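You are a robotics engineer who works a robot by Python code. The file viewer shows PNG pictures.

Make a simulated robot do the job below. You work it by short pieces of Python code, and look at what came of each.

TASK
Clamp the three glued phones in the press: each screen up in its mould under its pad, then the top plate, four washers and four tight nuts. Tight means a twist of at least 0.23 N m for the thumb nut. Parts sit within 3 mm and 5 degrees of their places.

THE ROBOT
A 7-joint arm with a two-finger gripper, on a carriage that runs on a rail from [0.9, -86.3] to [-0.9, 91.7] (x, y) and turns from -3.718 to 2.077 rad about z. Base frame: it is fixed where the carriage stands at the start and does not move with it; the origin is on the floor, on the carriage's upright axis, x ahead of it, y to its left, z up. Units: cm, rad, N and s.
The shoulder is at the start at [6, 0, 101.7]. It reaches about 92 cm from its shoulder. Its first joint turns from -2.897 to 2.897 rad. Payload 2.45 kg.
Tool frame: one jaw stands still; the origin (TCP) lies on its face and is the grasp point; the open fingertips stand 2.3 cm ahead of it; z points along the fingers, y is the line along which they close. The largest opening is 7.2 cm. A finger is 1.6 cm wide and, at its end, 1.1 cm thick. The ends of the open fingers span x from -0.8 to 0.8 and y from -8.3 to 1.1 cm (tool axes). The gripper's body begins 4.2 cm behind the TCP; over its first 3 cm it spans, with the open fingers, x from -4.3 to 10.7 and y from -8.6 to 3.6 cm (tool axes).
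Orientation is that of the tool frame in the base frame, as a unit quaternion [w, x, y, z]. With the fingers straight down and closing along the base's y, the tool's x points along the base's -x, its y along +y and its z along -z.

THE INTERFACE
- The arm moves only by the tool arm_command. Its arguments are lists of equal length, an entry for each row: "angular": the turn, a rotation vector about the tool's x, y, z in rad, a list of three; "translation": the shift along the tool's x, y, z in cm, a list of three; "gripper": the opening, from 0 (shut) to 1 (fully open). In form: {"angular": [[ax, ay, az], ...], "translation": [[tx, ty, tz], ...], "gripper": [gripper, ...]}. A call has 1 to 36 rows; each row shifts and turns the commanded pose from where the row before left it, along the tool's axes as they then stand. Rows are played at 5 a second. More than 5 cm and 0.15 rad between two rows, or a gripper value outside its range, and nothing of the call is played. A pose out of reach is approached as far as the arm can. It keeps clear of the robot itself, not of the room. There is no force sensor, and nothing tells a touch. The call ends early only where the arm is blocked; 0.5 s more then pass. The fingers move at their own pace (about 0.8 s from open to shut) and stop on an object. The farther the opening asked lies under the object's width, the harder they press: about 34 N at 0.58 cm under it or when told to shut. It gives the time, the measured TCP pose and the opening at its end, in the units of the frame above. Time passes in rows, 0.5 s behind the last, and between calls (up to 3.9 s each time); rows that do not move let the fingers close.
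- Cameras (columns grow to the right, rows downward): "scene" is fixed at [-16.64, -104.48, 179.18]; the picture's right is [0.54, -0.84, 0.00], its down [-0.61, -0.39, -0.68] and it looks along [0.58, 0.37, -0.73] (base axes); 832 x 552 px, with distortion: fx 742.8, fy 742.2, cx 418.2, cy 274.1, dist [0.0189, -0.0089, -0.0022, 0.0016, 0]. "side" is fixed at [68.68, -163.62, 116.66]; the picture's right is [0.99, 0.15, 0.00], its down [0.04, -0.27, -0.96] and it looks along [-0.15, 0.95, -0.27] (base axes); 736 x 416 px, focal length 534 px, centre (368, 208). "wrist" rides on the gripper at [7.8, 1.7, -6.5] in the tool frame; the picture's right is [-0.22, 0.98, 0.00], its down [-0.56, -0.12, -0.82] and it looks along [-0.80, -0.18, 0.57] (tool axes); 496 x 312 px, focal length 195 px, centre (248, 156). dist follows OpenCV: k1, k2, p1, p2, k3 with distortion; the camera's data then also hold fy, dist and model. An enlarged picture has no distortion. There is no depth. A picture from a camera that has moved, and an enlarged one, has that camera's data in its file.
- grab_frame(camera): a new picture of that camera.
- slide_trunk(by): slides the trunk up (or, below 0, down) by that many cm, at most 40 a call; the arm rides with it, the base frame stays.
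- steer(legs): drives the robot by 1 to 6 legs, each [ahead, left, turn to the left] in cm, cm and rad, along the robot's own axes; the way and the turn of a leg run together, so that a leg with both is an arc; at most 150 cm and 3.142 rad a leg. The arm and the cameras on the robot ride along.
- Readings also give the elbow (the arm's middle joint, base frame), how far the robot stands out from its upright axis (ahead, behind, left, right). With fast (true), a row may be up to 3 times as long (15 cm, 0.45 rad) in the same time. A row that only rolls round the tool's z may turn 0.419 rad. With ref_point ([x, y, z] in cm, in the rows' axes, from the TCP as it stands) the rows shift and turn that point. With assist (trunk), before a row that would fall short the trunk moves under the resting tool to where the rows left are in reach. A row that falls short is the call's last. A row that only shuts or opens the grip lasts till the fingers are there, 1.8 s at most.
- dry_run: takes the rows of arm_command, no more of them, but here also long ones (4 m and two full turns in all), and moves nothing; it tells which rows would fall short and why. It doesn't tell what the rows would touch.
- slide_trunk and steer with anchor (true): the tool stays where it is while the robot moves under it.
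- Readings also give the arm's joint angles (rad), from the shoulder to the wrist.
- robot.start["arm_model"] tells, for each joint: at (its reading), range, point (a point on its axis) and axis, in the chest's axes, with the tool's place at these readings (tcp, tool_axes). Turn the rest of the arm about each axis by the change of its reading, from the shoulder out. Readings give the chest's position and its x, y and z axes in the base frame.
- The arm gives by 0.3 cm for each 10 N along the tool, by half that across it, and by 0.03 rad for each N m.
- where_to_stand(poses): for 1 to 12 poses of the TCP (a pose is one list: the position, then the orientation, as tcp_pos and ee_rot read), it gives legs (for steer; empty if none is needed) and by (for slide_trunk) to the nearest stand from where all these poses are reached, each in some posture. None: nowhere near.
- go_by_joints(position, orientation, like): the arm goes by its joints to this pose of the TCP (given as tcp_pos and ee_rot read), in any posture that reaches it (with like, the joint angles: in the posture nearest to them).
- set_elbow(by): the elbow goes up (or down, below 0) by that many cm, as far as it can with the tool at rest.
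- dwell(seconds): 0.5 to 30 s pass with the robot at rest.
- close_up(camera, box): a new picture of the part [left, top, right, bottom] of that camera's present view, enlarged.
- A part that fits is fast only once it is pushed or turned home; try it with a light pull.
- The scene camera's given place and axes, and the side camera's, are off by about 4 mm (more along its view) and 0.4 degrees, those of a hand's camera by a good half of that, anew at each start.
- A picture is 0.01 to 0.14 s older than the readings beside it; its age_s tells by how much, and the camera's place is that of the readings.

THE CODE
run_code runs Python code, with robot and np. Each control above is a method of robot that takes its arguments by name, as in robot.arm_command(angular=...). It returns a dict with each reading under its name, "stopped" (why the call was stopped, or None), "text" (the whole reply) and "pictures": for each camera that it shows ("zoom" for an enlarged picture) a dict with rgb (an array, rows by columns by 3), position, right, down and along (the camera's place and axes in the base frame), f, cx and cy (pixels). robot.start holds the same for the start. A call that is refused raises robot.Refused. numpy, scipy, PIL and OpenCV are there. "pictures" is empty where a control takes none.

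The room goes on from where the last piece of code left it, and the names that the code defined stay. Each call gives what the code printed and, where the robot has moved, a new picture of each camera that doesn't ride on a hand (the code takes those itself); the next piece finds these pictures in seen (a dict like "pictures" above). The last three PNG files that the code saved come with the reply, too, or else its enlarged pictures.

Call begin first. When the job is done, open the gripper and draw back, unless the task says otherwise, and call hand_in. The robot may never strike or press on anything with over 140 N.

Request:
begin()

```text
The code runs in /workdir/runs/start0.
clock: 0.0
tcp_pos: [0.84, -47.4, 115.9]
ee_rot: [0.0, 0.001, 1.0, 0.0]
finger_gap: 7.22
joint angles: [2.032, 0.323, 0.473, 1.557, -0.604, 1.546, -1.991]
elbow: [0.52, -14.91, 139.3]
trunk travel left (down, up): [-50.0, 9.0]
robot x, y, heading: [-0.21, -0.05, -0.005]
stands out: [21.9, 22.8, 112.8, 107.4]
chest position: [-0.06, -0.06, 101.73]
chest axes: [[1.0, 0.0, 0.0], [0.0, 1.0, 0.0], [0.0, 0.0, 1.0]]
at 0 s; pictures: scene, side
```

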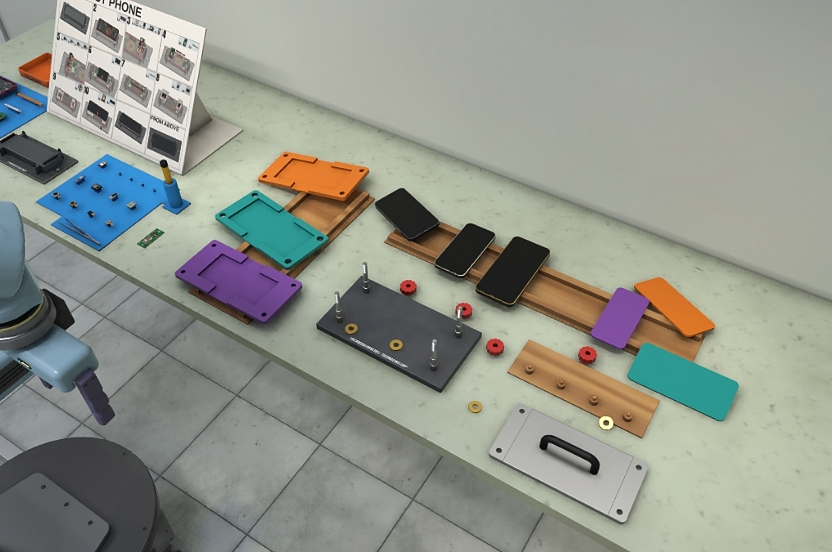

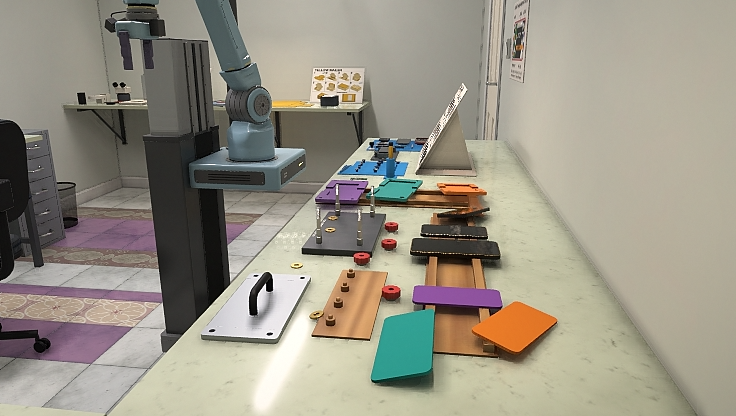

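```python
import json
s=robot.start
for k,v in s.items():
    if k!='pictures': print(k, v)
for c,p in s['pictures'].items():
    print(c,{k:v for k,v in p.items() if k!='rgb'})
r=robot.close_up(camera='scene',box=[160,130,400,340])
r=robot.close_up(camera='scene',box=[300,230,540,420])
r=robot.close_up(camera='scene',box=[360,170,600,330])
```

```text
stopped None
text clock: 0.0
tcp_pos: [0.84, -47.4, 115.9]
ee_rot: [0.0, 0.001, 1.0, 0.0]
finger_gap: 7.22
joint angles: [2.032, 0.323, 0.473, 1.557, -0.604, 1.546, -1.991]
elbow: [0.52, -14.91, 139.3]
trunk travel left (down, up): [-50.0, 9.0]
robot x, y, heading: [-0.21, -0.05, -0.005]
stands out: [21.9, 22.8, 112.8, 107.4]
chest position: [-0.06, -0.06, 101.73]
chest axes: [[1.0, 0.0, 0.0], [0.0, 1.0, 0.0], [0.0, 0.0, 1.0]]
clock 0.0
tcp_pos [0.84, -47.4, 115.9]
ee_rot [0.0, 0.001, 1.0, 0.0]
finger_gap 7.22
joint angles [2.032, 0.323, 0.473, 1.557, -0.604, 1.546, -1.991]
elbow [0.52, -14.91, 139.3]
trunk travel left (down, up) [-50.0, 9.0]
robot x, y, heading [-0.21, -0.05, -0.005]
stands out [21.9, 22.8, 112.8, 107.4]
chest position [-0.06, -0.06, 101.73]
chest axes [[1.0, 0.0, 0.0], [0.0, 1.0, 0.0], [0.0, 0.0, 1.0]]
arm_model {'at': [2.03244, 0.32219, 0.47316, 1.55666, -0.60388, 1.54549, -1.99229], 'range': [[-2.86234, 2.86234], [-1.46608, 2.05949], [-2.56563, 2.56563], [0.03491, 2.56563], [-2.86234, 2.86234], [-2.86234, 2.86234], [-3.00197, 3.00197]], 'point': [[6.0, 0.0, -16.84], [6.0, 0.0, 0.0], [4.28, -3.45, 11.55], [0.4, -15.18, 37.42], [0.17, -26.19, 38.28], [0.83, -47.42, 32.37], [0.83, -47.42, 25.37]], 'axis': [[0.0, 0.0, -1.0], [0.8954, -0.4453, 0.0], [-0.141, -0.2835, 0.9486], [0.9895, -0.0094, 0.1443], [0.03, -0.9628, -0.2684], [0.7898, -0.3556, -0.4997], [0.0003, -0.0007, -1.0]], 'slides': [False, False,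 False, False, False, False, False], 'tcp': [0.83, -47.43, 14.21], 'tool_axes': [[-1.0, 0.0013, -0.0003], [0.0013, 1.0, -0.0007], [0.0003, -0.0007, -1.0]]}
scene {'position': array([ -16.64, -104.48,  179.18]), 'right': array([ 0.5381, -0.8429,  0.    ]), 'down': array([-0.6148, -0.3926, -0.684 ]), 'along': array([ 0.5765,  0.3681, -0.7295]), 'f': 742.8, 'cx': 418.2, 'cy': 274.1, 'fy': 742.2, 'dist': array([ 0.0189, -0.0089, -0.0022,  0.0016,  0.    ]), 'model': 'radial', 'age_s': 0.084}
wrist {'position': array([ -6.95, -45.64, 122.47]), 'right': array([ 2.192e-01,  9.757e-01, -3.000e-04]), 'down': array([ 0.5588, -0.1253,  0.8198]), 'along': array([ 0.7998, -0.1799, -0.5727]), 'f': 195.3, 'cx': 248.0, 'cy': 156.0, 'age_s': 0.044}
side {'position': array([  68.68, -163.62,  116.66]), 'right': array([0.9883, 0.1527, 0.    ]), 'down': array([ 0.0418, -0.2706, -0.9618]), 'along': array([-0.1469,  0.9505, -0.2739]), 'f': 534.3, 'cx': 368.0, 'cy': 208.0, 'age_s': 0.044}
at 0 s; pictures: 002_zoom.png, 003_zoom.png, 004_zoom.png
```

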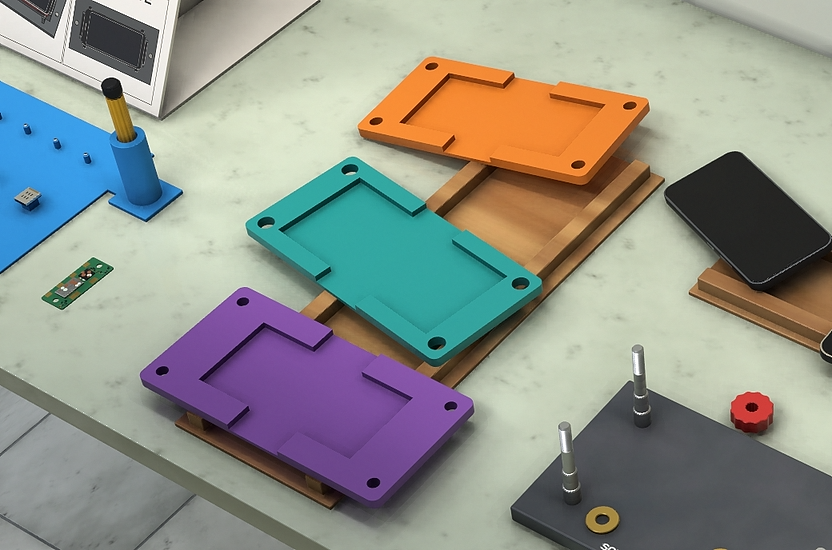

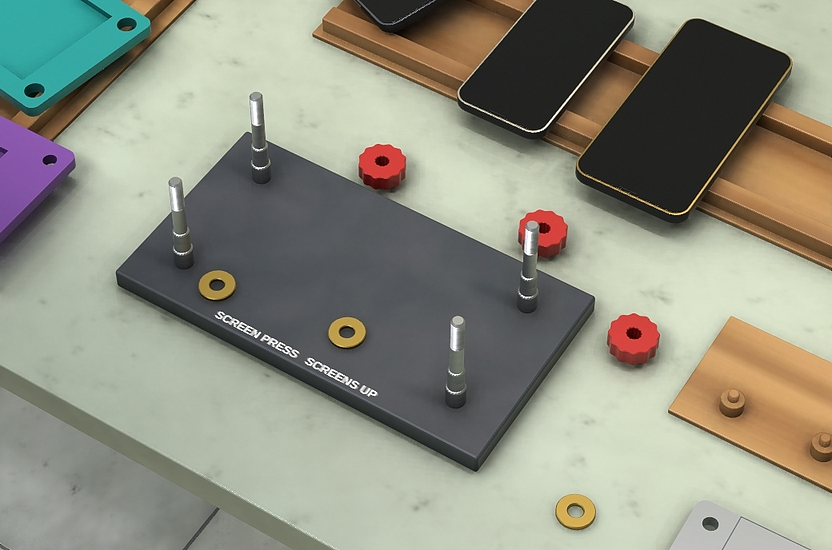

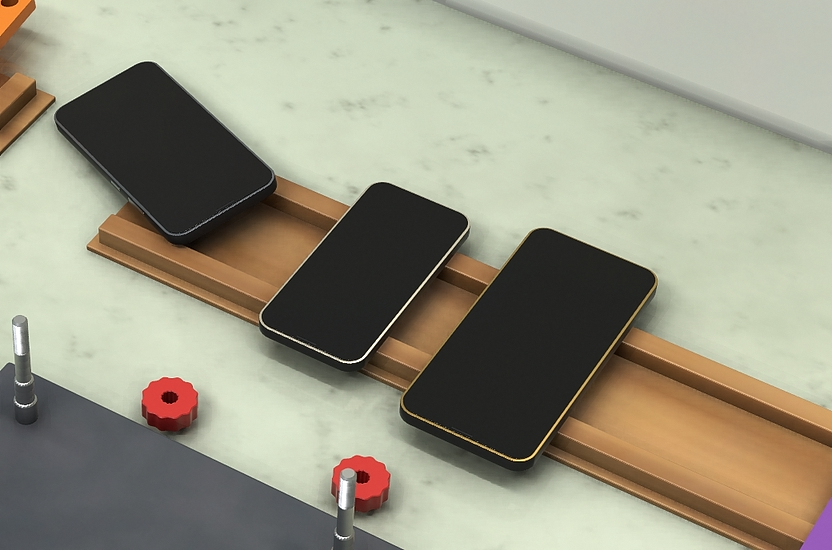

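```python
r=robot.close_up(camera='scene',box=[470,320,770,530])
r=robot.close_up(camera='side',box=[280,170,520,305])
r=robot.close_up(camera='side',box=[180,250,580,416])
```

```text
at 0 s; pictures: 005_zoom.png, 006_zoom.png, 007_zoom.png
```

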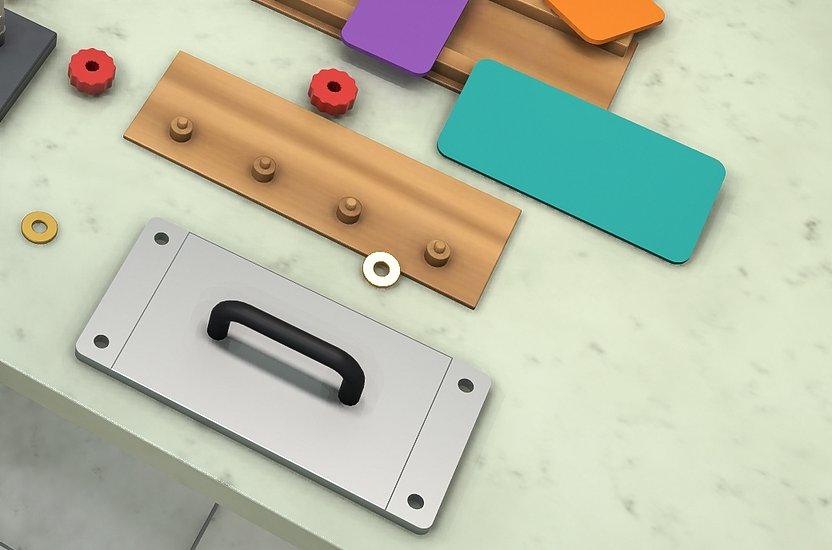

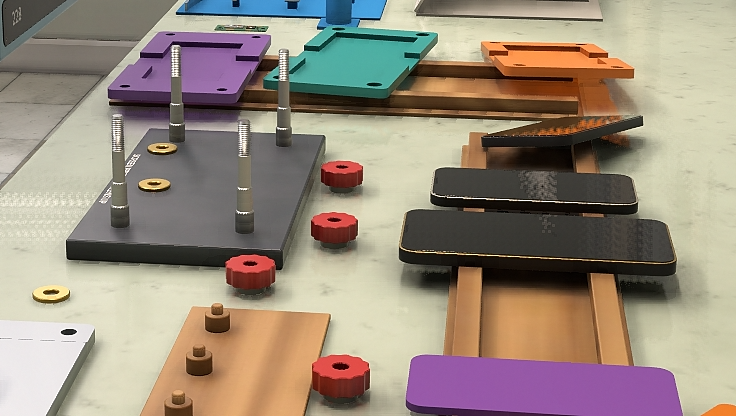

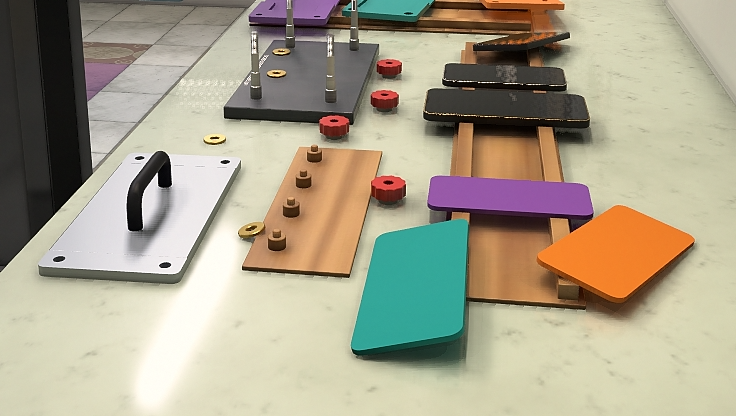

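```python
import numpy as np, cv2
from PIL import Image, ImageDraw
from scipy.spatial.transform import Rotation as Rot
np.set_printoptions(precision=3,suppress=True,linewidth=160)
def ray(p,uv):
    u,v=uv
    fx=p['f']; fy=p.get('fy',fx)
    if 'dist' in p and p['dist'] is not None and np.any(p['dist']):
        K=np.array([[fx,0,p['cx']],[0,fy,p['cy']],[0,0,1]])
        x,y=cv2.undistortPoints(np.array([[[u,v]]],float),K,np.array(p['dist'],float))[0,0]
    else: x,y=(u-p['cx'])/fx,(v-p['cy'])/fy
    d=np.array(p['along'])+x*np.array(p['right'])+y*np.array(p['down'])
    return np.array(p['position'],float),d/np.linalg.norm(d)
def onz(p,uv,z):
    o,d=ray(p,uv); return o+d*(z-o[2])/d[2]
def proj(p,X):
    X=np.atleast_2d(np.array(X,float))-np.array(p['position'])
    c=np.stack([X@p['right'],X@p['down'],X@p['along']],1)
    x=c[:,0]/c[:,2]; y=c[:,1]/c[:,2]
    if 'dist' in p and p['dist'] is not None:
        k1,k2,p1,p2,k3=p['dist']; r2=x*x+y*y; g=1+k1*r2+k2*r2**2+k3*r2**3
        x,y=x*g+2*p1*x*y+p2*(r2+2*x*x), y*g+p1*(r2+2*y*y)+2*p2*x*y
    return np.stack([x*p['f']+p['cx'],y*p.get('fy',p['f'])+p['cy']],1).squeeze()
def tri(obs):
    A=np.zeros((3,3));b=np.zeros(3);rs=[]
    for p,uv in obs:
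        o,d=ray(p,uv);M=np.eye(3)-np.outer(d,d);A+=M;b+=M@o;rs.append((o,M))
    X=np.linalg.solve(A,b)
    return X,[round(float(np.linalg.norm(M@(X-o))),3) for o,M in rs]
def cu(cam,box):
    return robot.close_up(camera=cam,box=[float(b) for b in box])['pictures']['zoom']
A=cu('scene',[300,230,540,420]); B=cu('side',[280,170,520,305])
print({k:v for k,v in A.items() if k!='rgb'})
for n,a,b in [('s_far_left',(175,180),(176,47)),('s_far_right',(256,95),(283,51)),('s_near_left',(458,319),(117,116)),('s_near_right',(531,224),(244,122)),('wash1',(217,285),(162,148)),('wash2',(347,332),(154,184)),('wash3',(575,511),(51,293)),('nut1',(382,161),(342,166)),('nut2',(543,228),(334,219)),('nut3',(634,334),(251,262)),('basecorner',(476,457),(67,241)),('basecorner2',(594,297),(283,250)),('basecorner bottom',(476,470),(67,259))]:
    print(n,*tri([(A,a),(B,b)]))
import os; print(os.listdir('.'))
```

```text
{'position': array([ -16.64, -104.48,  179.18]), 'right': array([ 0.538, -0.843,  0.   ]), 'down': array([-0.615, -0.393, -0.684]), 'along': array([ 0.577,  0.368, -0.73 ]), 'f': 2148.6, 'cx': 410.9, 'cy': 127.6, 'age_s': 0.084}
s_far_left [ 44.169 -49.894  88.908] [0.023, 0.023]
s_far_right [ 52.049 -49.885  88.903] [0.013, 0.013]
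s_near_left [ 44.353 -68.512  88.898] [0.048, 0.048]
s_near_right [ 52.292 -68.366  88.797] [0.078, 0.078]
wash1 [ 43.594 -52.676  82.017] [0.046, 0.046]
wash2 [ 44.835 -60.916  82.001] [0.071, 0.071]
wash3 [ 42.318 -77.343  80.5  ] [0.099, 0.099]
nut1 [ 56.938 -55.425  82.094] [0.133, 0.133]
nut2 [ 57.639 -66.388  82.04 ] [0.151, 0.151]
nut3 [ 53.654 -74.69   82.011] [0.208, 0.208]
basecorner [ 41.719 -71.425  81.582] [0.041, 0.041]
basecorner2 [ 55.069 -71.324  81.602] [0.199, 0.199]
basecorner bottom [ 41.69  -71.473  80.413] [0.042, 0.042]
['now.json', '.link', '.new', '.mark', '.shown', 'printed.txt', 'pics']
at 0 s; pictures: 008_zoom.png, 009_zoom.png
```

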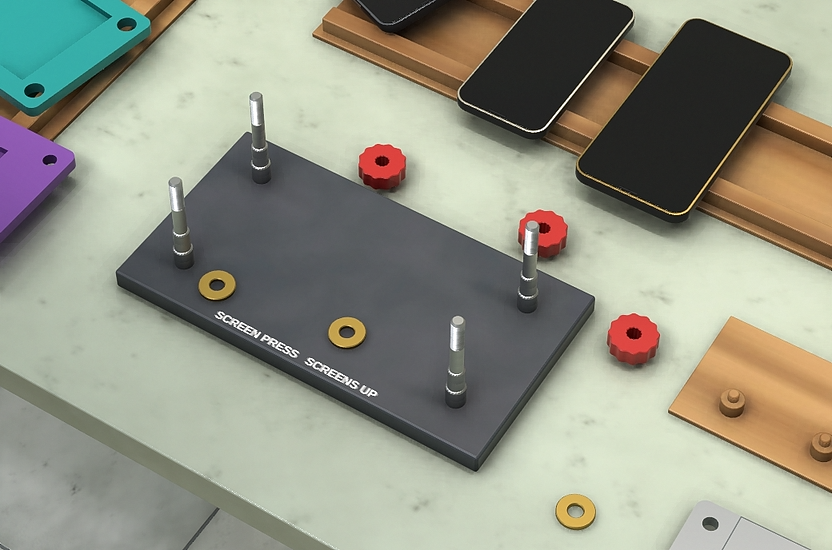

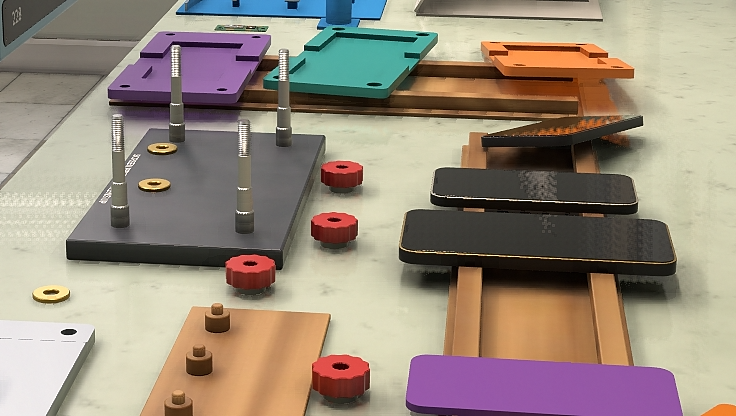

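```python
Mp=cu('scene',[168,232,310,326]); Mt=cu('scene',[202,182,344,276]); Mo=cu('scene',[245,130,387,224])
```

```text
at 0 s; pictures: 010_zoom.png, 011_zoom.png, 012_zoom.png
```

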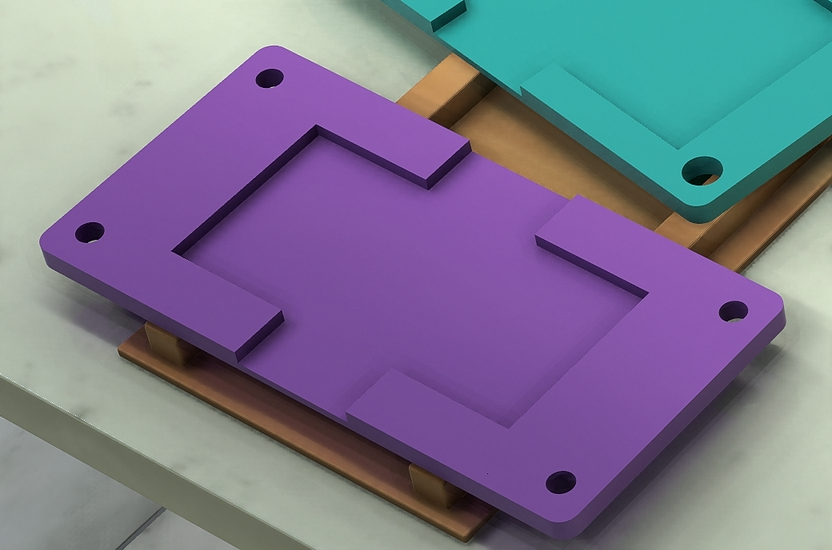

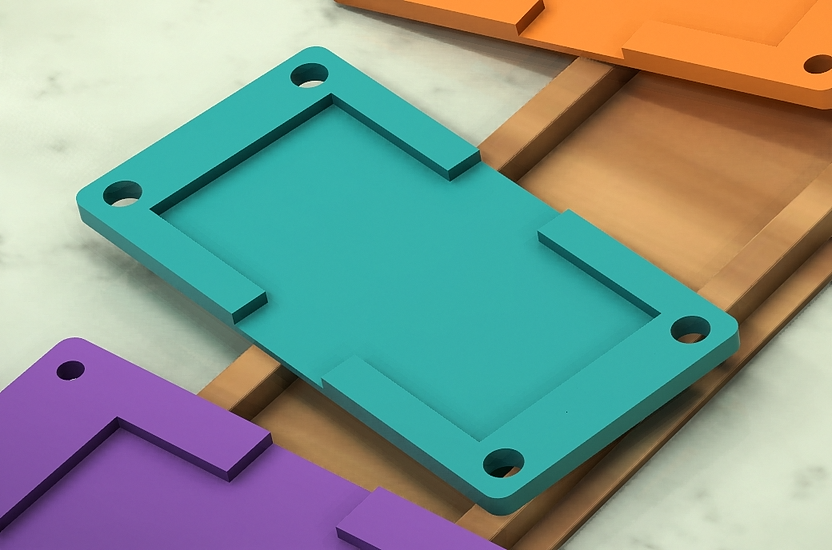

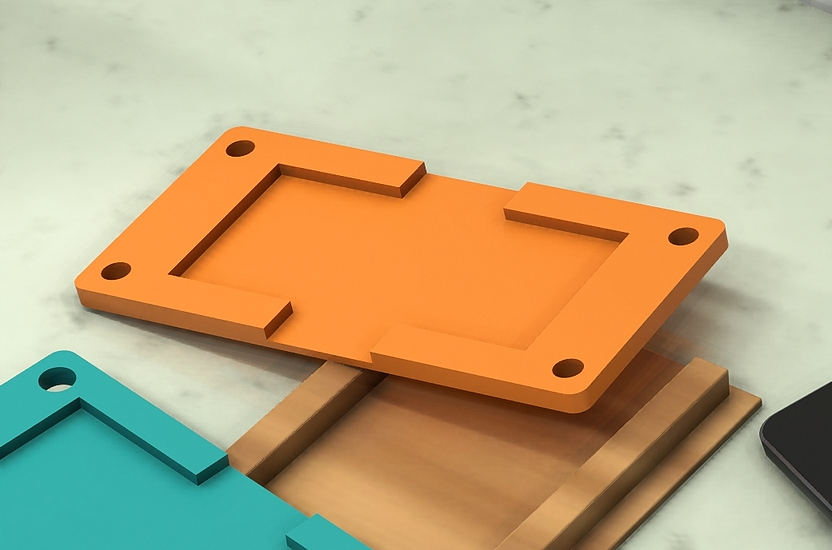

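```python
S1=cu('side',[305,168,428,238]); S2=cu('side',[385,168,508,238]); S3=cu('side',[295,195,418,265])
```

```text
at 0 s; pictures: 013_zoom.png, 014_zoom.png, 015_zoom.png
```

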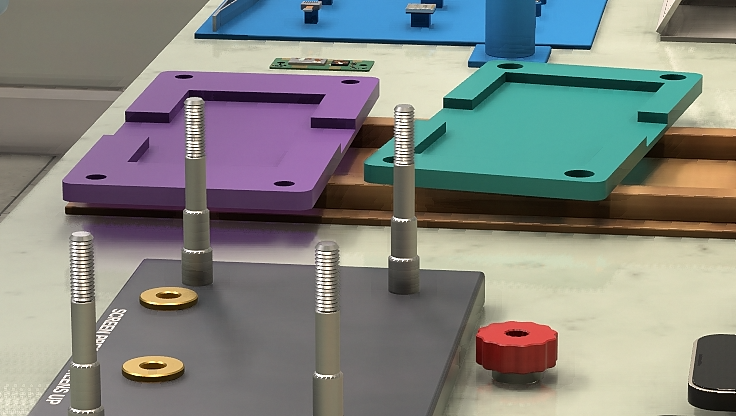

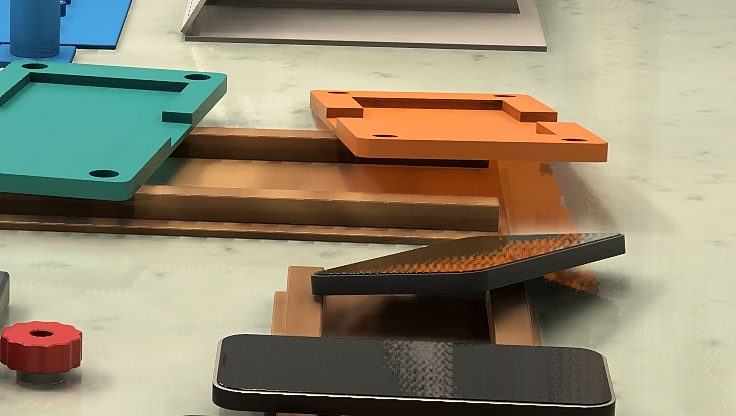

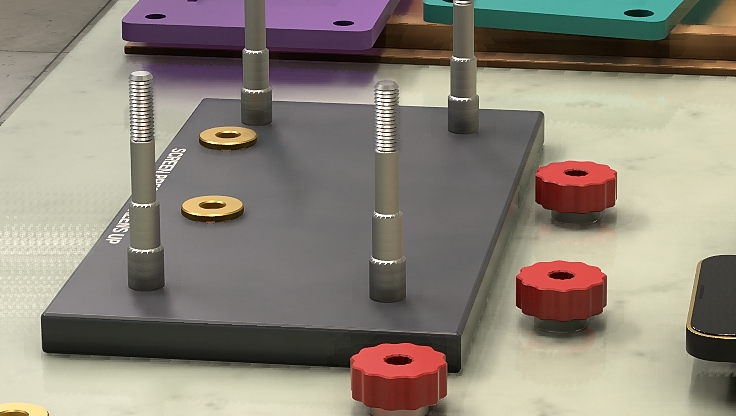

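```python
def plane(P):
    P=np.array(P);c=P.mean(0);n=np.linalg.svd(P-c)[2][2];n*=np.sign(n[2]);return c,n
def onpl(p,uv,c,n):
    o,d=ray(p,uv);return o+d*((c-o)@n)/(d@n)
H={}
H['p']=[tri([(Mp,a),(S1,b)]) for a,b in [((89.5,232),(184,76)),((269,78),(350,82)),((733,311),(284,183)),((561,482),(95,177))]]
H['t']=[tri([(Mt,a),(S1,b)]) for a,b in [((122,193),(509,66)),((309,75),(673,76)),((690,329),(579,173))]]
H['o']=[tri([(Mo,a),(S2,b)]) for a,b in [((116,271),(337,92)),((240,148),(504,95)),((683,236),(574,140)),((567,368),(384,136))]]
for k in H:
    print(k); 
    for h in H[k]: print(*h)
for k,M,pk,out,hole in [('p',Mp,[(171,251),(317,124),(649,292),(508,428)],[(236,352),(284,311),(428,179),(471,142),(577,194),(535,236),(392,369),(346,411)],[(546,485),(576,479)]),
               ('t',Mt,[(149,208),(332,93),(661,315),(479,441)],[(232,313),(268,292),(449,170),(480,150),(569,209),(538,231),(357,355),(322,378)],[(483,465),(524,461)]),
               ('o',Mo,[(168,274),(279,164),(629,233),(526,350)],[(264,327),(291,301),(401,187),(424,161),(527,182),(504,207),(398,325),(371,350)],[(552,370),(583,366)])]:
    c,n=plane([h[0] for h in H[k]]);print(k,c,n)
    P=[onpl(M,u,c,n) for u in pk];print(np.array(P),[np.linalg.norm(P[i]-P[(i+1)%4]) for i in range(4)])
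    Q=[onpl(M,u,c,n) for u in out];print('wall',np.linalg.norm(Q[0]-Q[1]),'width',np.linalg.norm(Q[0]-Q[3]),'gap',np.linalg.norm(Q[3]-Q[4]))
    print('hole',np.linalg.norm(onpl(M,hole[0],c,n)-onpl(M,hole[1],c,n)))
```

```text
p
[ 37.34  -20.341  82.94 ] [0.035, 0.035]
[ 45.265 -20.261  82.906] [0.025, 0.025]
[ 45.481 -38.824  82.855] [0.034, 0.034]
[ 37.528 -38.912  82.849] [0.016, 0.016]
t
[ 52.279 -15.987  82.959] [0.026, 0.026]
[ 60.142 -17.188  82.97 ] [0.041, 0.041]
[ 57.382 -35.498  82.878] [0.059, 0.059]
o
[ 66.648 -13.951  81.691] [0.02, 0.02]
[ 74.528 -13.034  81.587] [0.055, 0.055]
[ 76.784 -31.257  83.962] [0.093, 0.093]
[ 68.895 -32.14   84.072] [0.068, 0.068]
p [ 41.403 -29.584  82.888] [ 0.002 -0.004  1.   ]
[[ 38.144 -22.948  82.919]
 [ 44.584 -22.927  82.907]
 [ 44.685 -36.228  82.857]
 [ 38.279 -36.249  82.868]] [np.float64(6.439859180124129), np.float64(13.30121780165251), np.float64(6.406180077264542), np.float64(13.301676230818455)]
wall 1.9938704204436566 width 10.409007584548975 gap 4.237440045270734
hole 0.8658536550138435
t [ 56.601 -22.891  82.936] [-0.002 -0.005  1.   ]
[[ 52.247 -17.204  82.954]
 [ 59.811 -18.48   82.963]
 [ 57.318 -34.371  82.883]
 [ 49.829 -33.086  82.873]] [np.float64(7.671011247950122), np.float64(16.085526949637266), np.float64(7.5987689164425305), np.float64(16.065598145502303)]
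wall 1.3902283456422586 width 10.427113077041465 gap 4.337979709553624
hole 1.2570824046684843
o [ 71.714 -22.595  82.828] [-0.001  0.129  0.992]
[[ 67.26  -15.837  81.941]
 [ 74.238 -15.105  81.854]
 [ 76.01  -29.476  83.731]
 [ 69.027 -30.291  83.828]] [np.float64(7.01657063266105), np.float64(14.600926921788538), np.float64(7.031187943201851), np.float64(14.683364636011516)]
wall 1.5902466557702775 width 10.372977286568215 gap 4.351102079189733
hole 1.045724034806309
at 0 s; pictures: none, as the robot has not moved
```

```python
P1=cu('scene',[424,214,566,308]); P2=cu('side',[400,200,523,270]); P3=cu('scene',[580,268,750,428])
```

```text
at 0 s; pictures: 016_zoom.png, 017_zoom.png, 018_zoom.png
```

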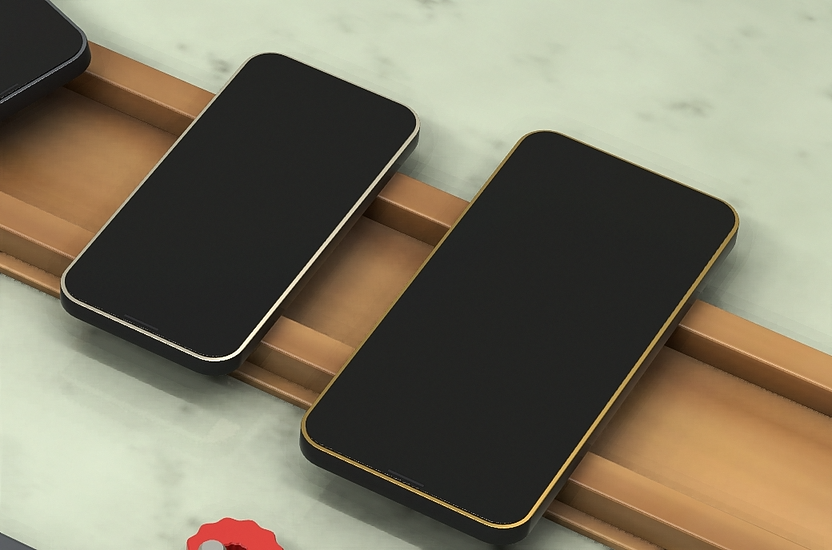

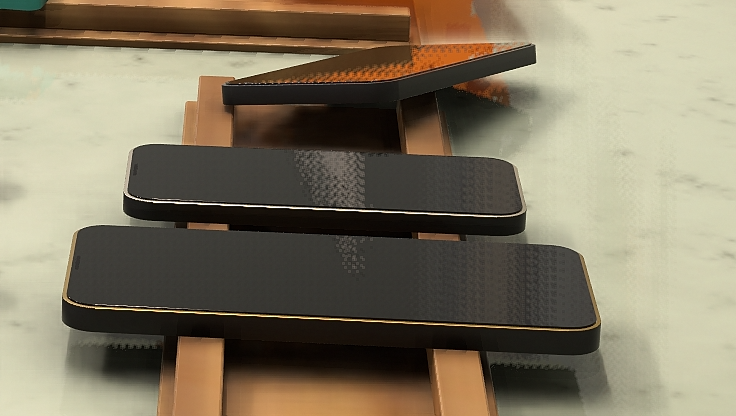

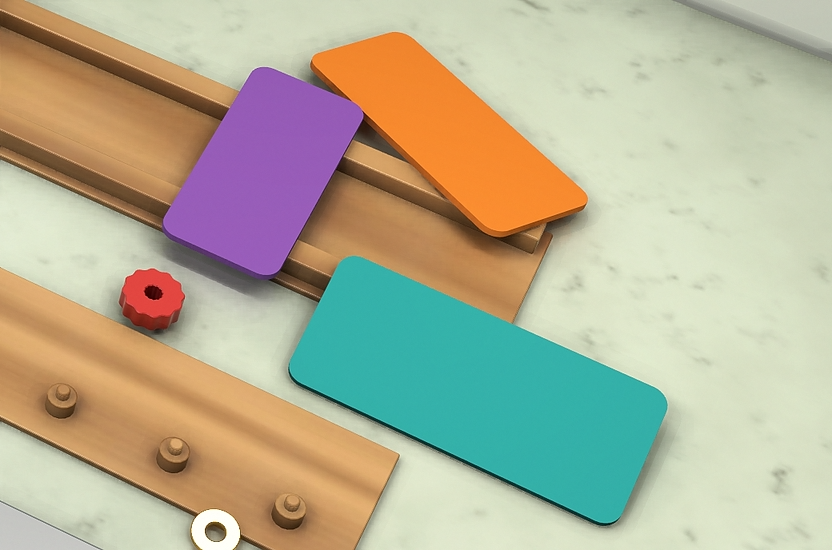

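```python
def rect(p,c,size,res=0.02,ex=(1,0,0),ey=(0,1,0),grid=1,lab=True):
    # picture: right = +ex, up = +ey
    c=np.array(c,float);ex=np.array(ex,float);ey=np.array(ey,float)
    w,h=int(size[0]/res),int(size[1]/res)
    a=(np.arange(w)-w/2)*res;b=-(np.arange(h)-h/2)*res
    X=c+a[None,:,None]*ex+b[:,None,None]*ey
    uv=proj(p,X.reshape(-1,3)).reshape(h,w,2).astype(np.float32)
    im=cv2.remap(np.ascontiguousarray(p['rgb']).astype(np.uint8),uv[...,0],uv[...,1],cv2.INTER_CUBIC)
    if grid:
        ov=im.copy();c0=c@ex if lab else 0;c1=c@ey if lab else 0
        for g in np.arange(np.ceil((c0-size[0]/2)/grid)*grid,c0+size[0]/2,grid):
            x=int(round((g-c0)/res+w/2));cv2.line(ov,(x,0),(x,h),(0,0,255),1);cv2.putText(im,f'{g:g}',(x+2,12),0,0.4,(255,0,0),1);cv2.putText(ov,f'{g:g}',(x+2,12),0,0.4,(255,0,0),1)
        for g in np.arange(np.ceil((c1-size[1]/2)/grid)*grid,c1+size[1]/2,grid):
            y=int(round(-(g-c1)/res+h/2));cv2.line(ov,(0,y),(w,y),(0,0,255),1);cv2.putText(im,f'{g:g}',(2,y-2),0,0.4,(255,0,0),1);cv2.putText(ov,f'{g:g}',(2,y-2),0,0.4,(255,0,0),1)
        im=cv2.addWeighted(im,0.7,ov,0.3,0)
    return im
def save(n,im):
    Image.fromarray(np.asarray(im).astype(np.uint8)).save(n if n.endswith('.png') else n+'.png')
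print(tri([(P1,(141,322)),(P2,(135,171))]),tri([(P1,(405,477)),(P2,(77,263))]))
save('a',rect(P1,(70,-60,82.75),(22,24),0.025))
save('b',rect(P3,(68,-92,82.4),(30,30),0.03))
```

```text
(array([ 63.713, -59.533,  82.655]), [0.12, 0.12]) (array([ 62.435, -69.416,  82.74 ]), [0.135, 0.135])
at 0 s; pictures: a.png, b.png
```

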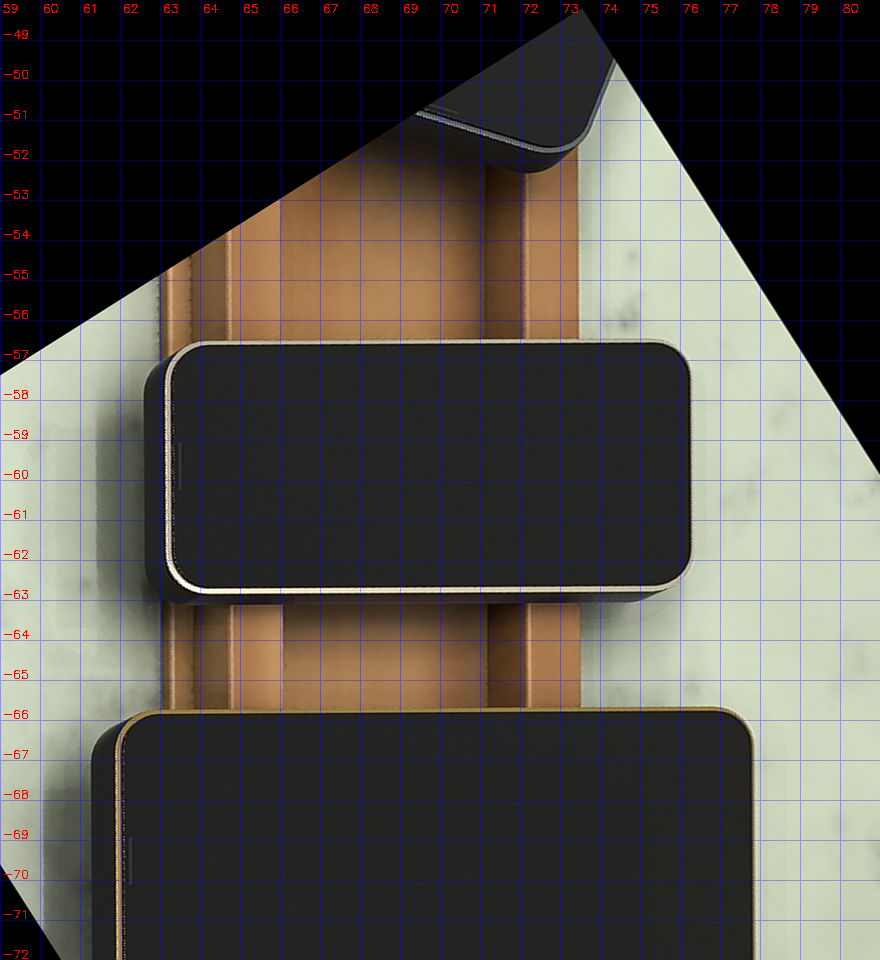

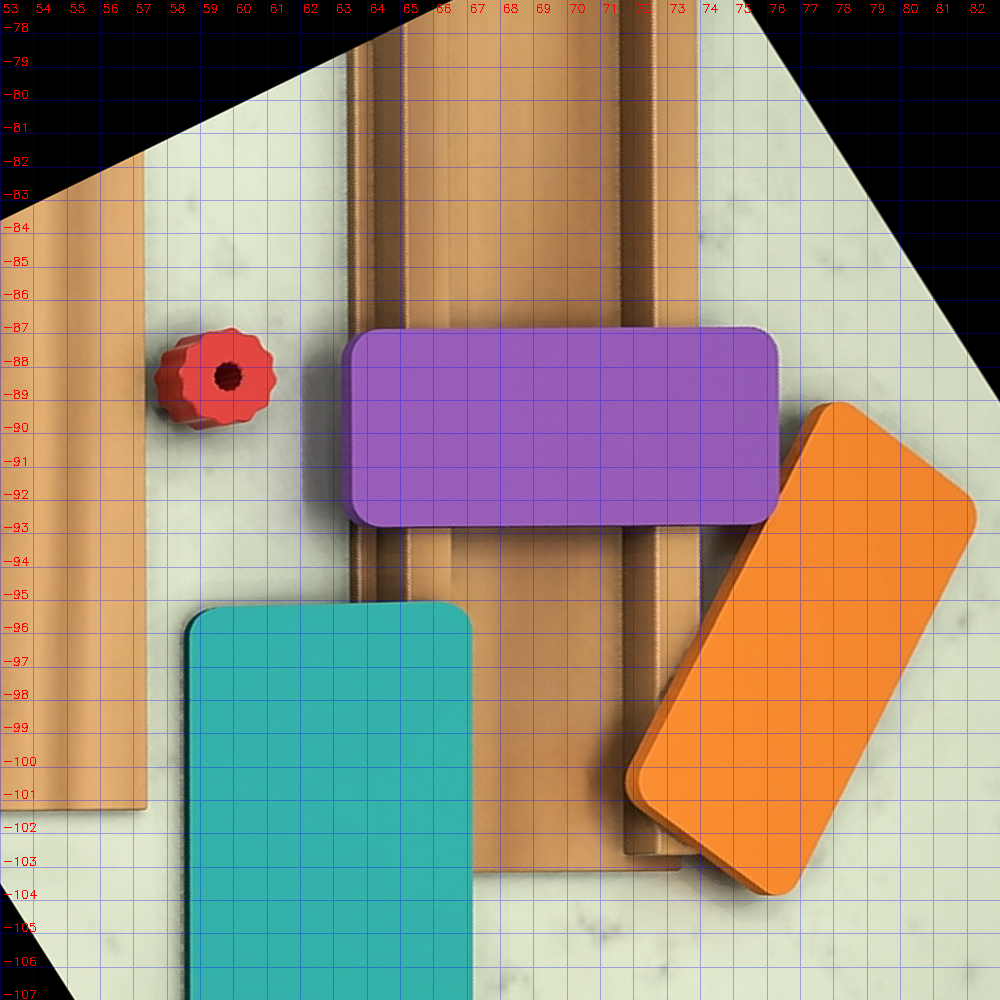

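```python
g1=cu('side',[80,0,240,90]); g2=cu('scene',[0,280,240,440])
W=robot.grab_frame(camera='wrist')['pictures']['wrist']
save('a',rect(P1,(70,-69,82.75),(20,12),0.02))
save('b',np.hstack([cv2.resize(g1['rgb'],(920,520)),cv2.resize(g2['rgb'],(784,520))]))
save('c',cv2.resize(W['rgb'],None,fx=2,fy=2))
```

```text
at 0 s; pictures: a.png, b.png, c.png
```

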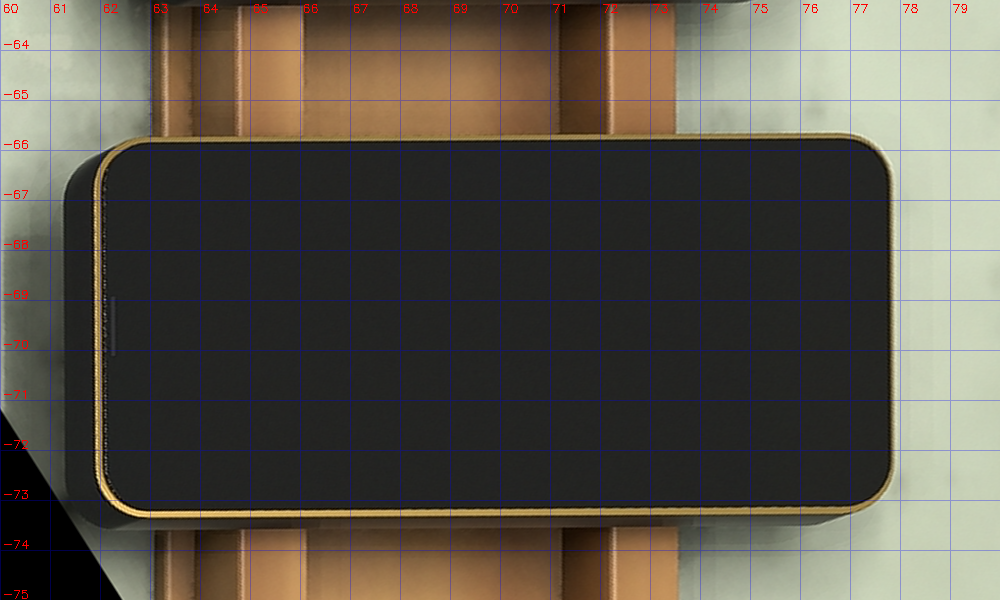

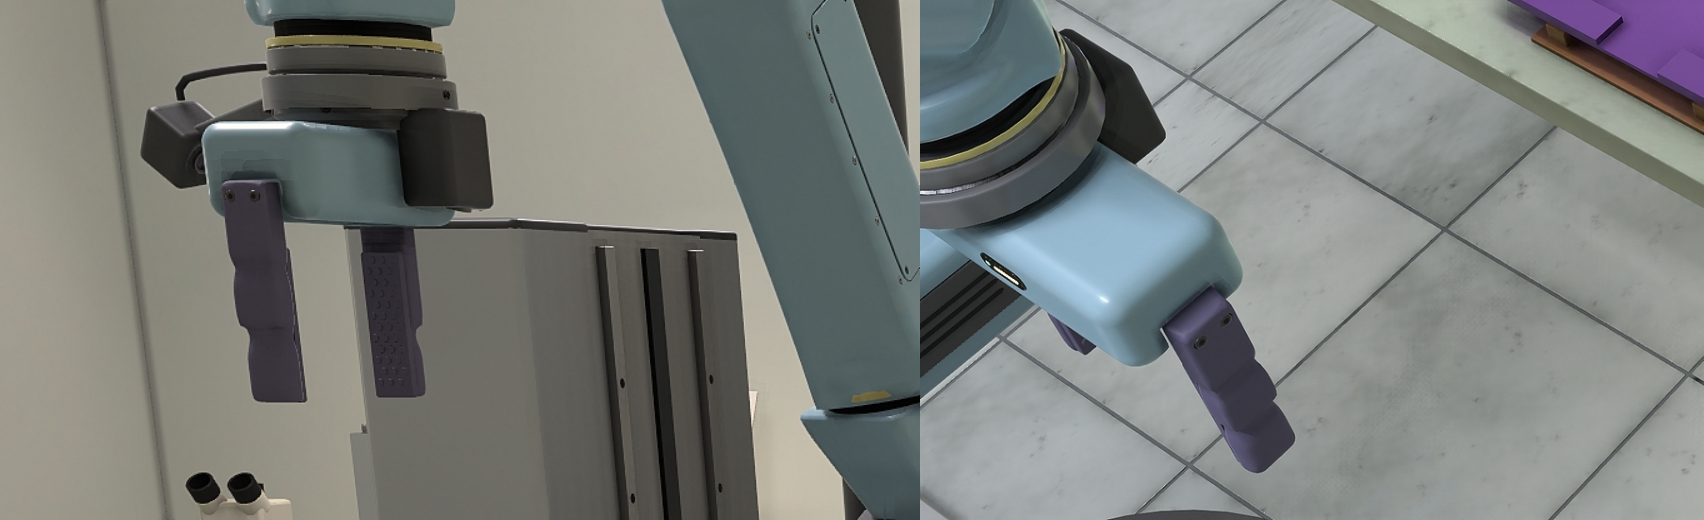

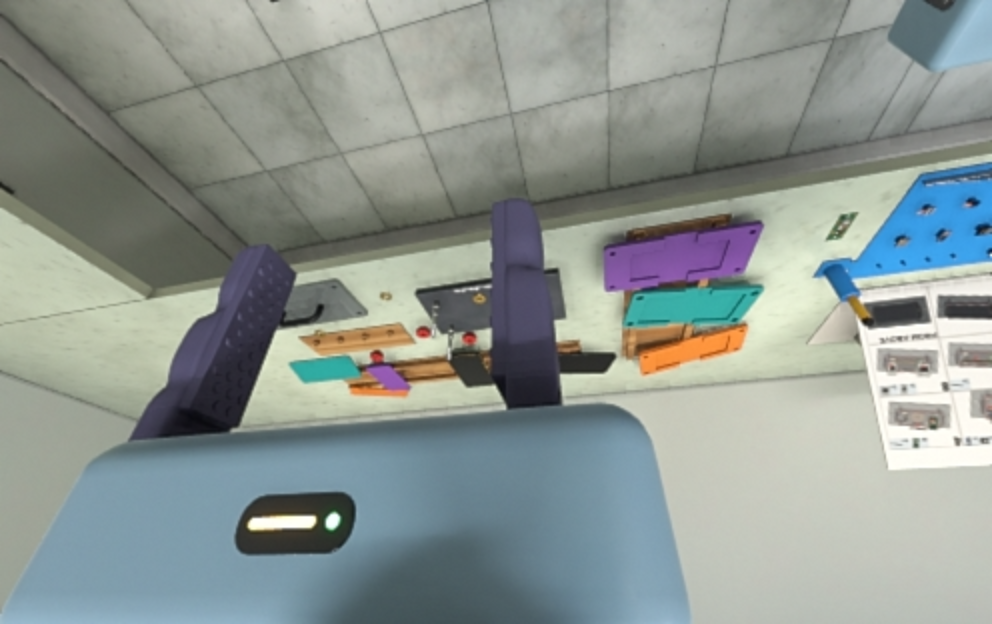

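```python
import time
def q2R(q): return Rot.from_quat([q[1],q[2],q[3],q[0]]).as_matrix()
def R2q(R):
    x,y,z,w=Rot.from_matrix(R).as_quat();return [float(w),float(x),float(y),float(z)]
def rv(v): return Rot.from_rotvec(np.array(v,float)).as_matrix()
def lg(R): return Rot.from_matrix(R).as_rotvec()
D2R=np.pi/180
R0=np.array([[-1.,0,0],[0,1,0],[0,0,-1]])
def Rz(a): return rv([0,0,a*D2R])
def Rx(a): return rv([a*D2R,0,0])
def Ry(a): return rv([0,a*D2R,0])
def Rd(yaw): return Rz(yaw)@R0
class St: pass
S=St()
def upd(r,sync=False):
    S.r=r;S.p=np.array(r['tcp_pos'],float);S.R=q2R(r['ee_rot']);S.gap=r['finger_gap'];S.q=np.array(r['joint angles'])
    if sync: S.cp=S.p.copy();S.cR=S.R.copy()
    return r
upd(robot.start,True);S.g=1.0
def status(t=''):
    print(t,'p',S.p,'err',S.p-S.cp,'rot err deg',lg(S.R@S.cR.T)/D2R,'gap',S.gap,'q',S.q,'t',S.r['clock'],'' if not S.r['stopped'] else 'STOP '+str(S.r['stopped']))
def mkrows(poses,p=None,R=None):
    p=S.cp if p is None else p;R=S.cR if R is None else R
    A=[];T=[];G=[]
    for pp,RR,g in poses:
        T.append([float(x) for x in R.T@(pp-p)]);A.append([float(x) for x in lg(R.T@RR)]);G.append(float(g));p,R=pp,RR
    return dict(angular=A,translation=T,gripper=G)
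def interp(p0,Ra,p1,Rb,g0,g1,v,w,n=None):
    d=lg(Ra.T@Rb)
    if n is None: n=max(1,int(np.ceil(max(np.linalg.norm(p1-p0)/v,np.linalg.norm(d)/w)-1e-6)))
    return [(p0+(p1-p0)*i/n,Ra@rv(d*i/n),g0+(g1-g0)*i/n) for i in range(1,n+1)]
def play(poses,quiet=True):
    for i in range(0,len(poses),36):
        ch=poses[i:i+36]
        r=robot.arm_command(**mkrows(ch));upd(r)
        S.cp,S.cR,S.g=ch[-1][0].copy(),ch[-1][1].copy(),ch[-1][2]
        if r['stopped']:
            print('STOPPED',r['text']);upd(r,True);raise RuntimeError('stopped')
    if not quiet: status()
    return r
def mv(p=None,R=None,g=None,v=3.0,w=0.12,n=None,quiet=True,hold=0):
    p=S.cp.copy() if p is None else np.array(p,float);R=S.cR if R is None else R;g=S.g if g is None else g
    ps=interp(S.cp,S.cR,p,R,g,g,v,w,n)
    return play(ps+[ps[-1]]*hold,quiet)
def dry(targets):
    return robot.dry_run(**mkrows([(np.array(p,float),R,S.g) for p,R in targets]))['text']
r=mv((20,-47,116),Rd(0),quiet=False)
print(r['text']);print(r['pictures'].keys())
r=mv((38,-38,114),Rd(0),quiet=False)
```

```text
 p [ 20.1  -46.91 115.99] err [ 0.1   0.09 -0.01] rot err deg [ 0.     0.    -0.115] gap 7.22 q [ 1.674  0.367  0.553  1.506 -0.663  1.58  -1.567] t 1.9 
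clock: 1.9
tcp_pos: [20.1, -46.91, 115.99]
ee_rot: [0.0, 0.001, 1.0, 0.0]
finger_gap: 7.22
joint angles: [1.674, 0.367, 0.553, 1.506, -0.663, 1.58, -1.567]
elbow: [6.42, -17.44, 138.34]
joints allow a turn about the tool's z of: [4.887, -1.571]
trunk travel left (down, up): [-50.0, 9.0]
robot x, y, heading: [-0.21, -0.05, -0.005]
stands out: [26.1, 22.8, 112.8, 107.4]
chest position: [-0.09, -0.06, 101.68]
chest axes: [[1.0, -0.0001, 0.0003], [0.0001, 1.0, 0.0], [-0.0003, 0.0, 1.0]]
dict_keys([])
 p [ 37.87 -37.8  113.88] err [-0.13  0.2  -0.12] rot err deg [-0.115  0.115 -0.115] gap 7.22 q [ 1.311  0.403  0.628  1.538 -0.689  1.522 -1.094] t 3.7
at 4 s; pictures: scene, side
```

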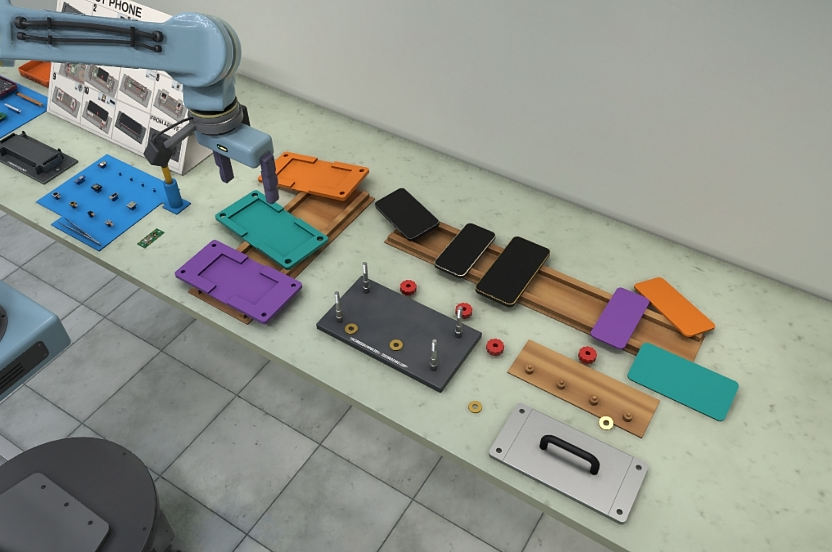

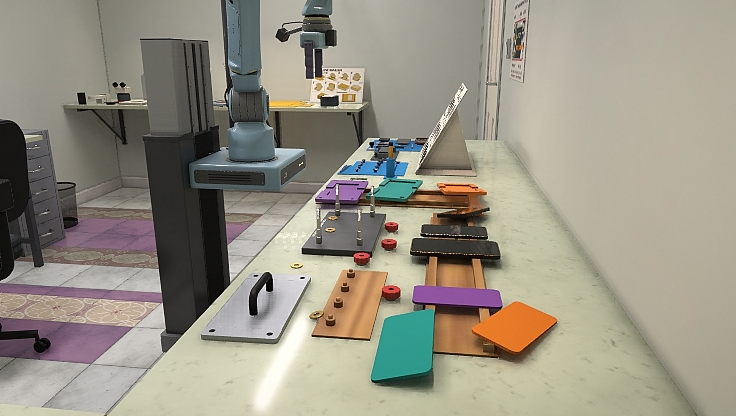

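```python
r=robot.steer(legs=[[0.4,-40,0]]);upd(r,True);print(r['text'])
for i in range(3):
    r=robot.dwell(seconds=0.5);upd(r);status('dwell')
for i in range(4):
    mv(quiet=False)
mv((40,-60,102),Rd(0),quiet=False)
for i in range(3):
    mv(quiet=False)
```

```text
clock: 6.5
tcp_pos: [38.12, -77.9, 113.92]
ee_rot: [0.0, 0.001, 1.0, 0.0]
finger_gap: 7.22
joint angles: [1.312, 0.401, 0.628, 1.538, -0.688, 1.522, -1.096]
elbow: [13.18, -57.67, 137.61]
trunk travel left (down, up): [-49.9, 9.1]
robot x, y, heading: [0.19, -40.31, -0.006]
stands out: [44.2, 22.8, 152.8, 67.5]
chest position: [0.34, -39.96, 101.62]
chest axes: [[1.0, -0.003, 0.0], [0.003, 1.0, 0.0001], [0.0, -0.0001, 1.0]]
dwell p [ 38.12 -77.94 113.92] err [ 0.   -0.04  0.  ] rot err deg [0. 0. 0.] gap 7.22 q [ 1.312  0.401  0.628  1.538 -0.688  1.522 -1.096] t 7.0 
dwell p [ 38.12 -77.94 113.92] err [ 0.   -0.04  0.  ] rot err deg [0. 0. 0.] gap 7.22 q [ 1.312  0.401  0.628  1.538 -0.688  1.522 -1.096] t 7.5 
dwell p [ 38.12 -77.94 113.92] err [ 0.   -0.04  0.  ] rot err deg [0. 0. 0.] gap 7.22 q [ 1.312  0.401  0.628  1.538 -0.688  1.522 -1.096] t 8.0 
 p [ 38.12 -77.94 113.92] err [ 0.   -0.04  0.  ] rot err deg [0. 0. 0.] gap 7.22 q [ 1.312  0.401  0.628  1.538 -0.688  1.522 -1.096] t 8.2 
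 p [ 38.12 -77.94 113.92] err [ 0.   -0.04  0.  ] rot err deg [0. 0. 0.] gap 7.22 q [ 1.312  0.401  0.628  1.538 -0.688  1.522 -1.096] t 8.5 
 p [ 38.12 -77.94 113.92] err [ 0.   -0.04  0.  ] rot err deg [0. 0. 0.] gap 7.22 q [ 1.312  0.401  0.628  1.538 -0.688  1.522 -1.096] t 8.8 
 p [ 38.12 -77.94 113.92] err [ 0.   -0.04  0.  ] rot err deg [0. 0. 0.] gap 7.22 q [ 1.312  0.401  0.628  1.538 -0.688  1.522 -1.096] t 9.1 
 p [ 39.99 -60.07 101.89] err [-0.01 -0.07 -0.11] rot err deg [-0.115  0.    -0.229] gap 7.22 q [ 1.115  0.3    0.695  2.112 -0.517  0.949 -0.508] t 11.2 
 p [ 40.02 -60.05 101.91] err [ 0.02 -0.05 -0.09] rot err deg [ 0.     0.    -0.229] gap 7.22 q [ 1.115  0.3    0.695  2.11  -0.515  0.951 -0.51 ] t 11.5 
 p [ 40.02 -60.05 101.92] err [ 0.02 -0.05 -0.08] rot err deg [ 0.     0.    -0.115] gap 7.22 q [ 1.115  0.3    0.695  2.11  -0.515  0.951 -0.51 ] t 11.8 
 p [ 40.02 -60.06 101.92] err [ 0.02 -0.06 -0.08] rot err deg [ 0.     0.    -0.115] gap 7.22 q [ 1.115  0.3    0.695  2.11  -0.515  0.951 -0.51 ] t 12.1
at 12 s; pictures: scene, side
```

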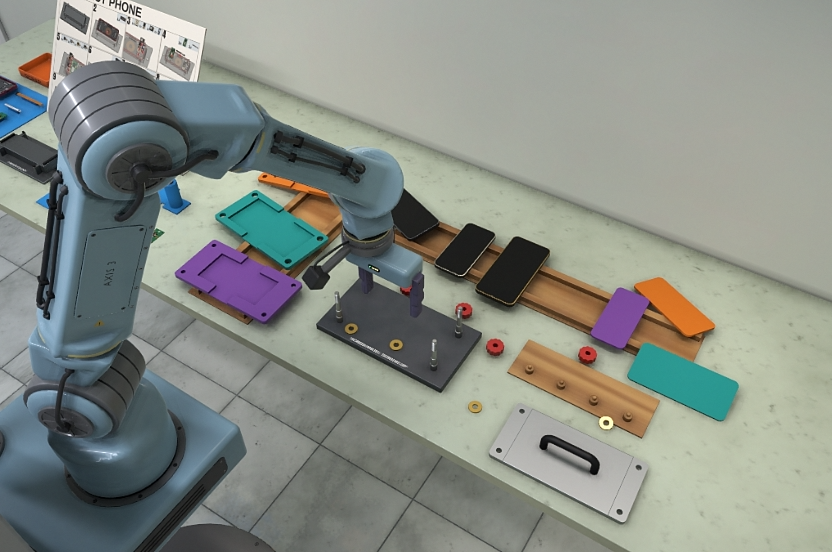

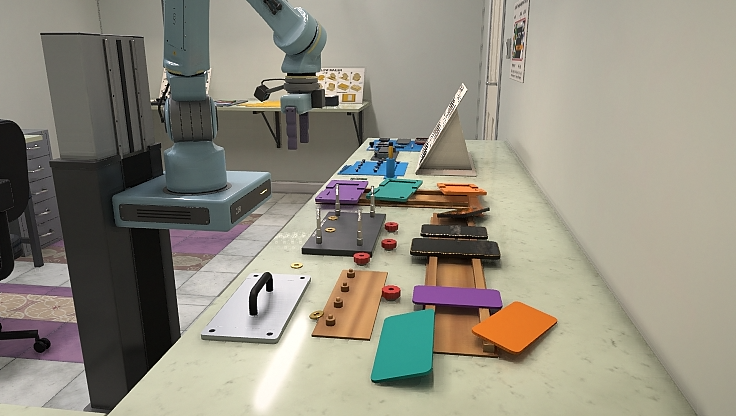

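```python
def wf(): return robot.grab_frame(camera='wrist')['pictures']['wrist']
mv((40,-56,95),Rd(0),quiet=False,hold=2)
W=wf();print({k:v for k,v in W.items() if k!='rgb'})
save('a',cv2.resize(W['rgb'],None,fx=2,fy=2,interpolation=cv2.INTER_CUBIC))
def zoomat(cam,X,z=6,base=None):
    base=base or (wf() if cam=='wrist' else robot.start['pictures'][cam])
    h,w=base['rgb'].shape[:2];u,v=proj(base,X)
    bw,bh=w/z,h/z
    l=min(max(u-bw/2,0),w-bw);t=min(max(v-bh/2,0),h-bh)
    return cu(cam,[l,t,l+bw,t+bh])
Z=zoomat('wrist',(44.17,-49.9,85),4,W);save('b',Z['rgb']);print({k:v for k,v in Z.items() if k!='rgb'},Z['rgb'].shape)
Z=zoomat('wrist',(44.8,-60.9,82),6,W);save('c',Z['rgb']);print({k:v for k,v in Z.items() if k!='rgb'},Z['rgb'].shape)
```

```text
p [ 40.1  -56.12  94.8 ] err [ 0.1  -0.12 -0.2 ] rot err deg [ 0.     0.    -0.229] gap 7.22 q [ 0.942  0.4    0.607  2.251 -0.586  0.689 -0.206] t 13.2 
{'position': array([ 32.25, -54.34, 101.34]), 'right': array([0.222, 0.975, 0.   ]), 'down': array([ 0.559, -0.127,  0.819]), 'along': array([ 0.799, -0.182, -0.573]), 'f': 195.3, 'cx': 248.0, 'cy': 156.0, 'age_s': 0.042}
{'position': array([ 32.25, -54.34, 101.34]), 'right': array([0.222, 0.975, 0.   ]), 'down': array([ 0.559, -0.127,  0.819]), 'along': array([ 0.799, -0.182, -0.573]), 'f': 781.3, 'cx': -53.2, 'cy': 470.8, 'age_s': 0.042} (312, 496, 3)
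{'position': array([ 32.25, -54.34, 101.34]), 'right': array([0.222, 0.975, 0.   ]), 'down': array([ 0.559, -0.127,  0.819]), 'along': array([ 0.799, -0.182, -0.573]), 'f': 1171.5, 'cx': 437.8, 'cy': 575.8, 'age_s': 0.042} (312, 496, 3)
at 13 s; pictures: scene, side, a.png, b.png, c.png
```

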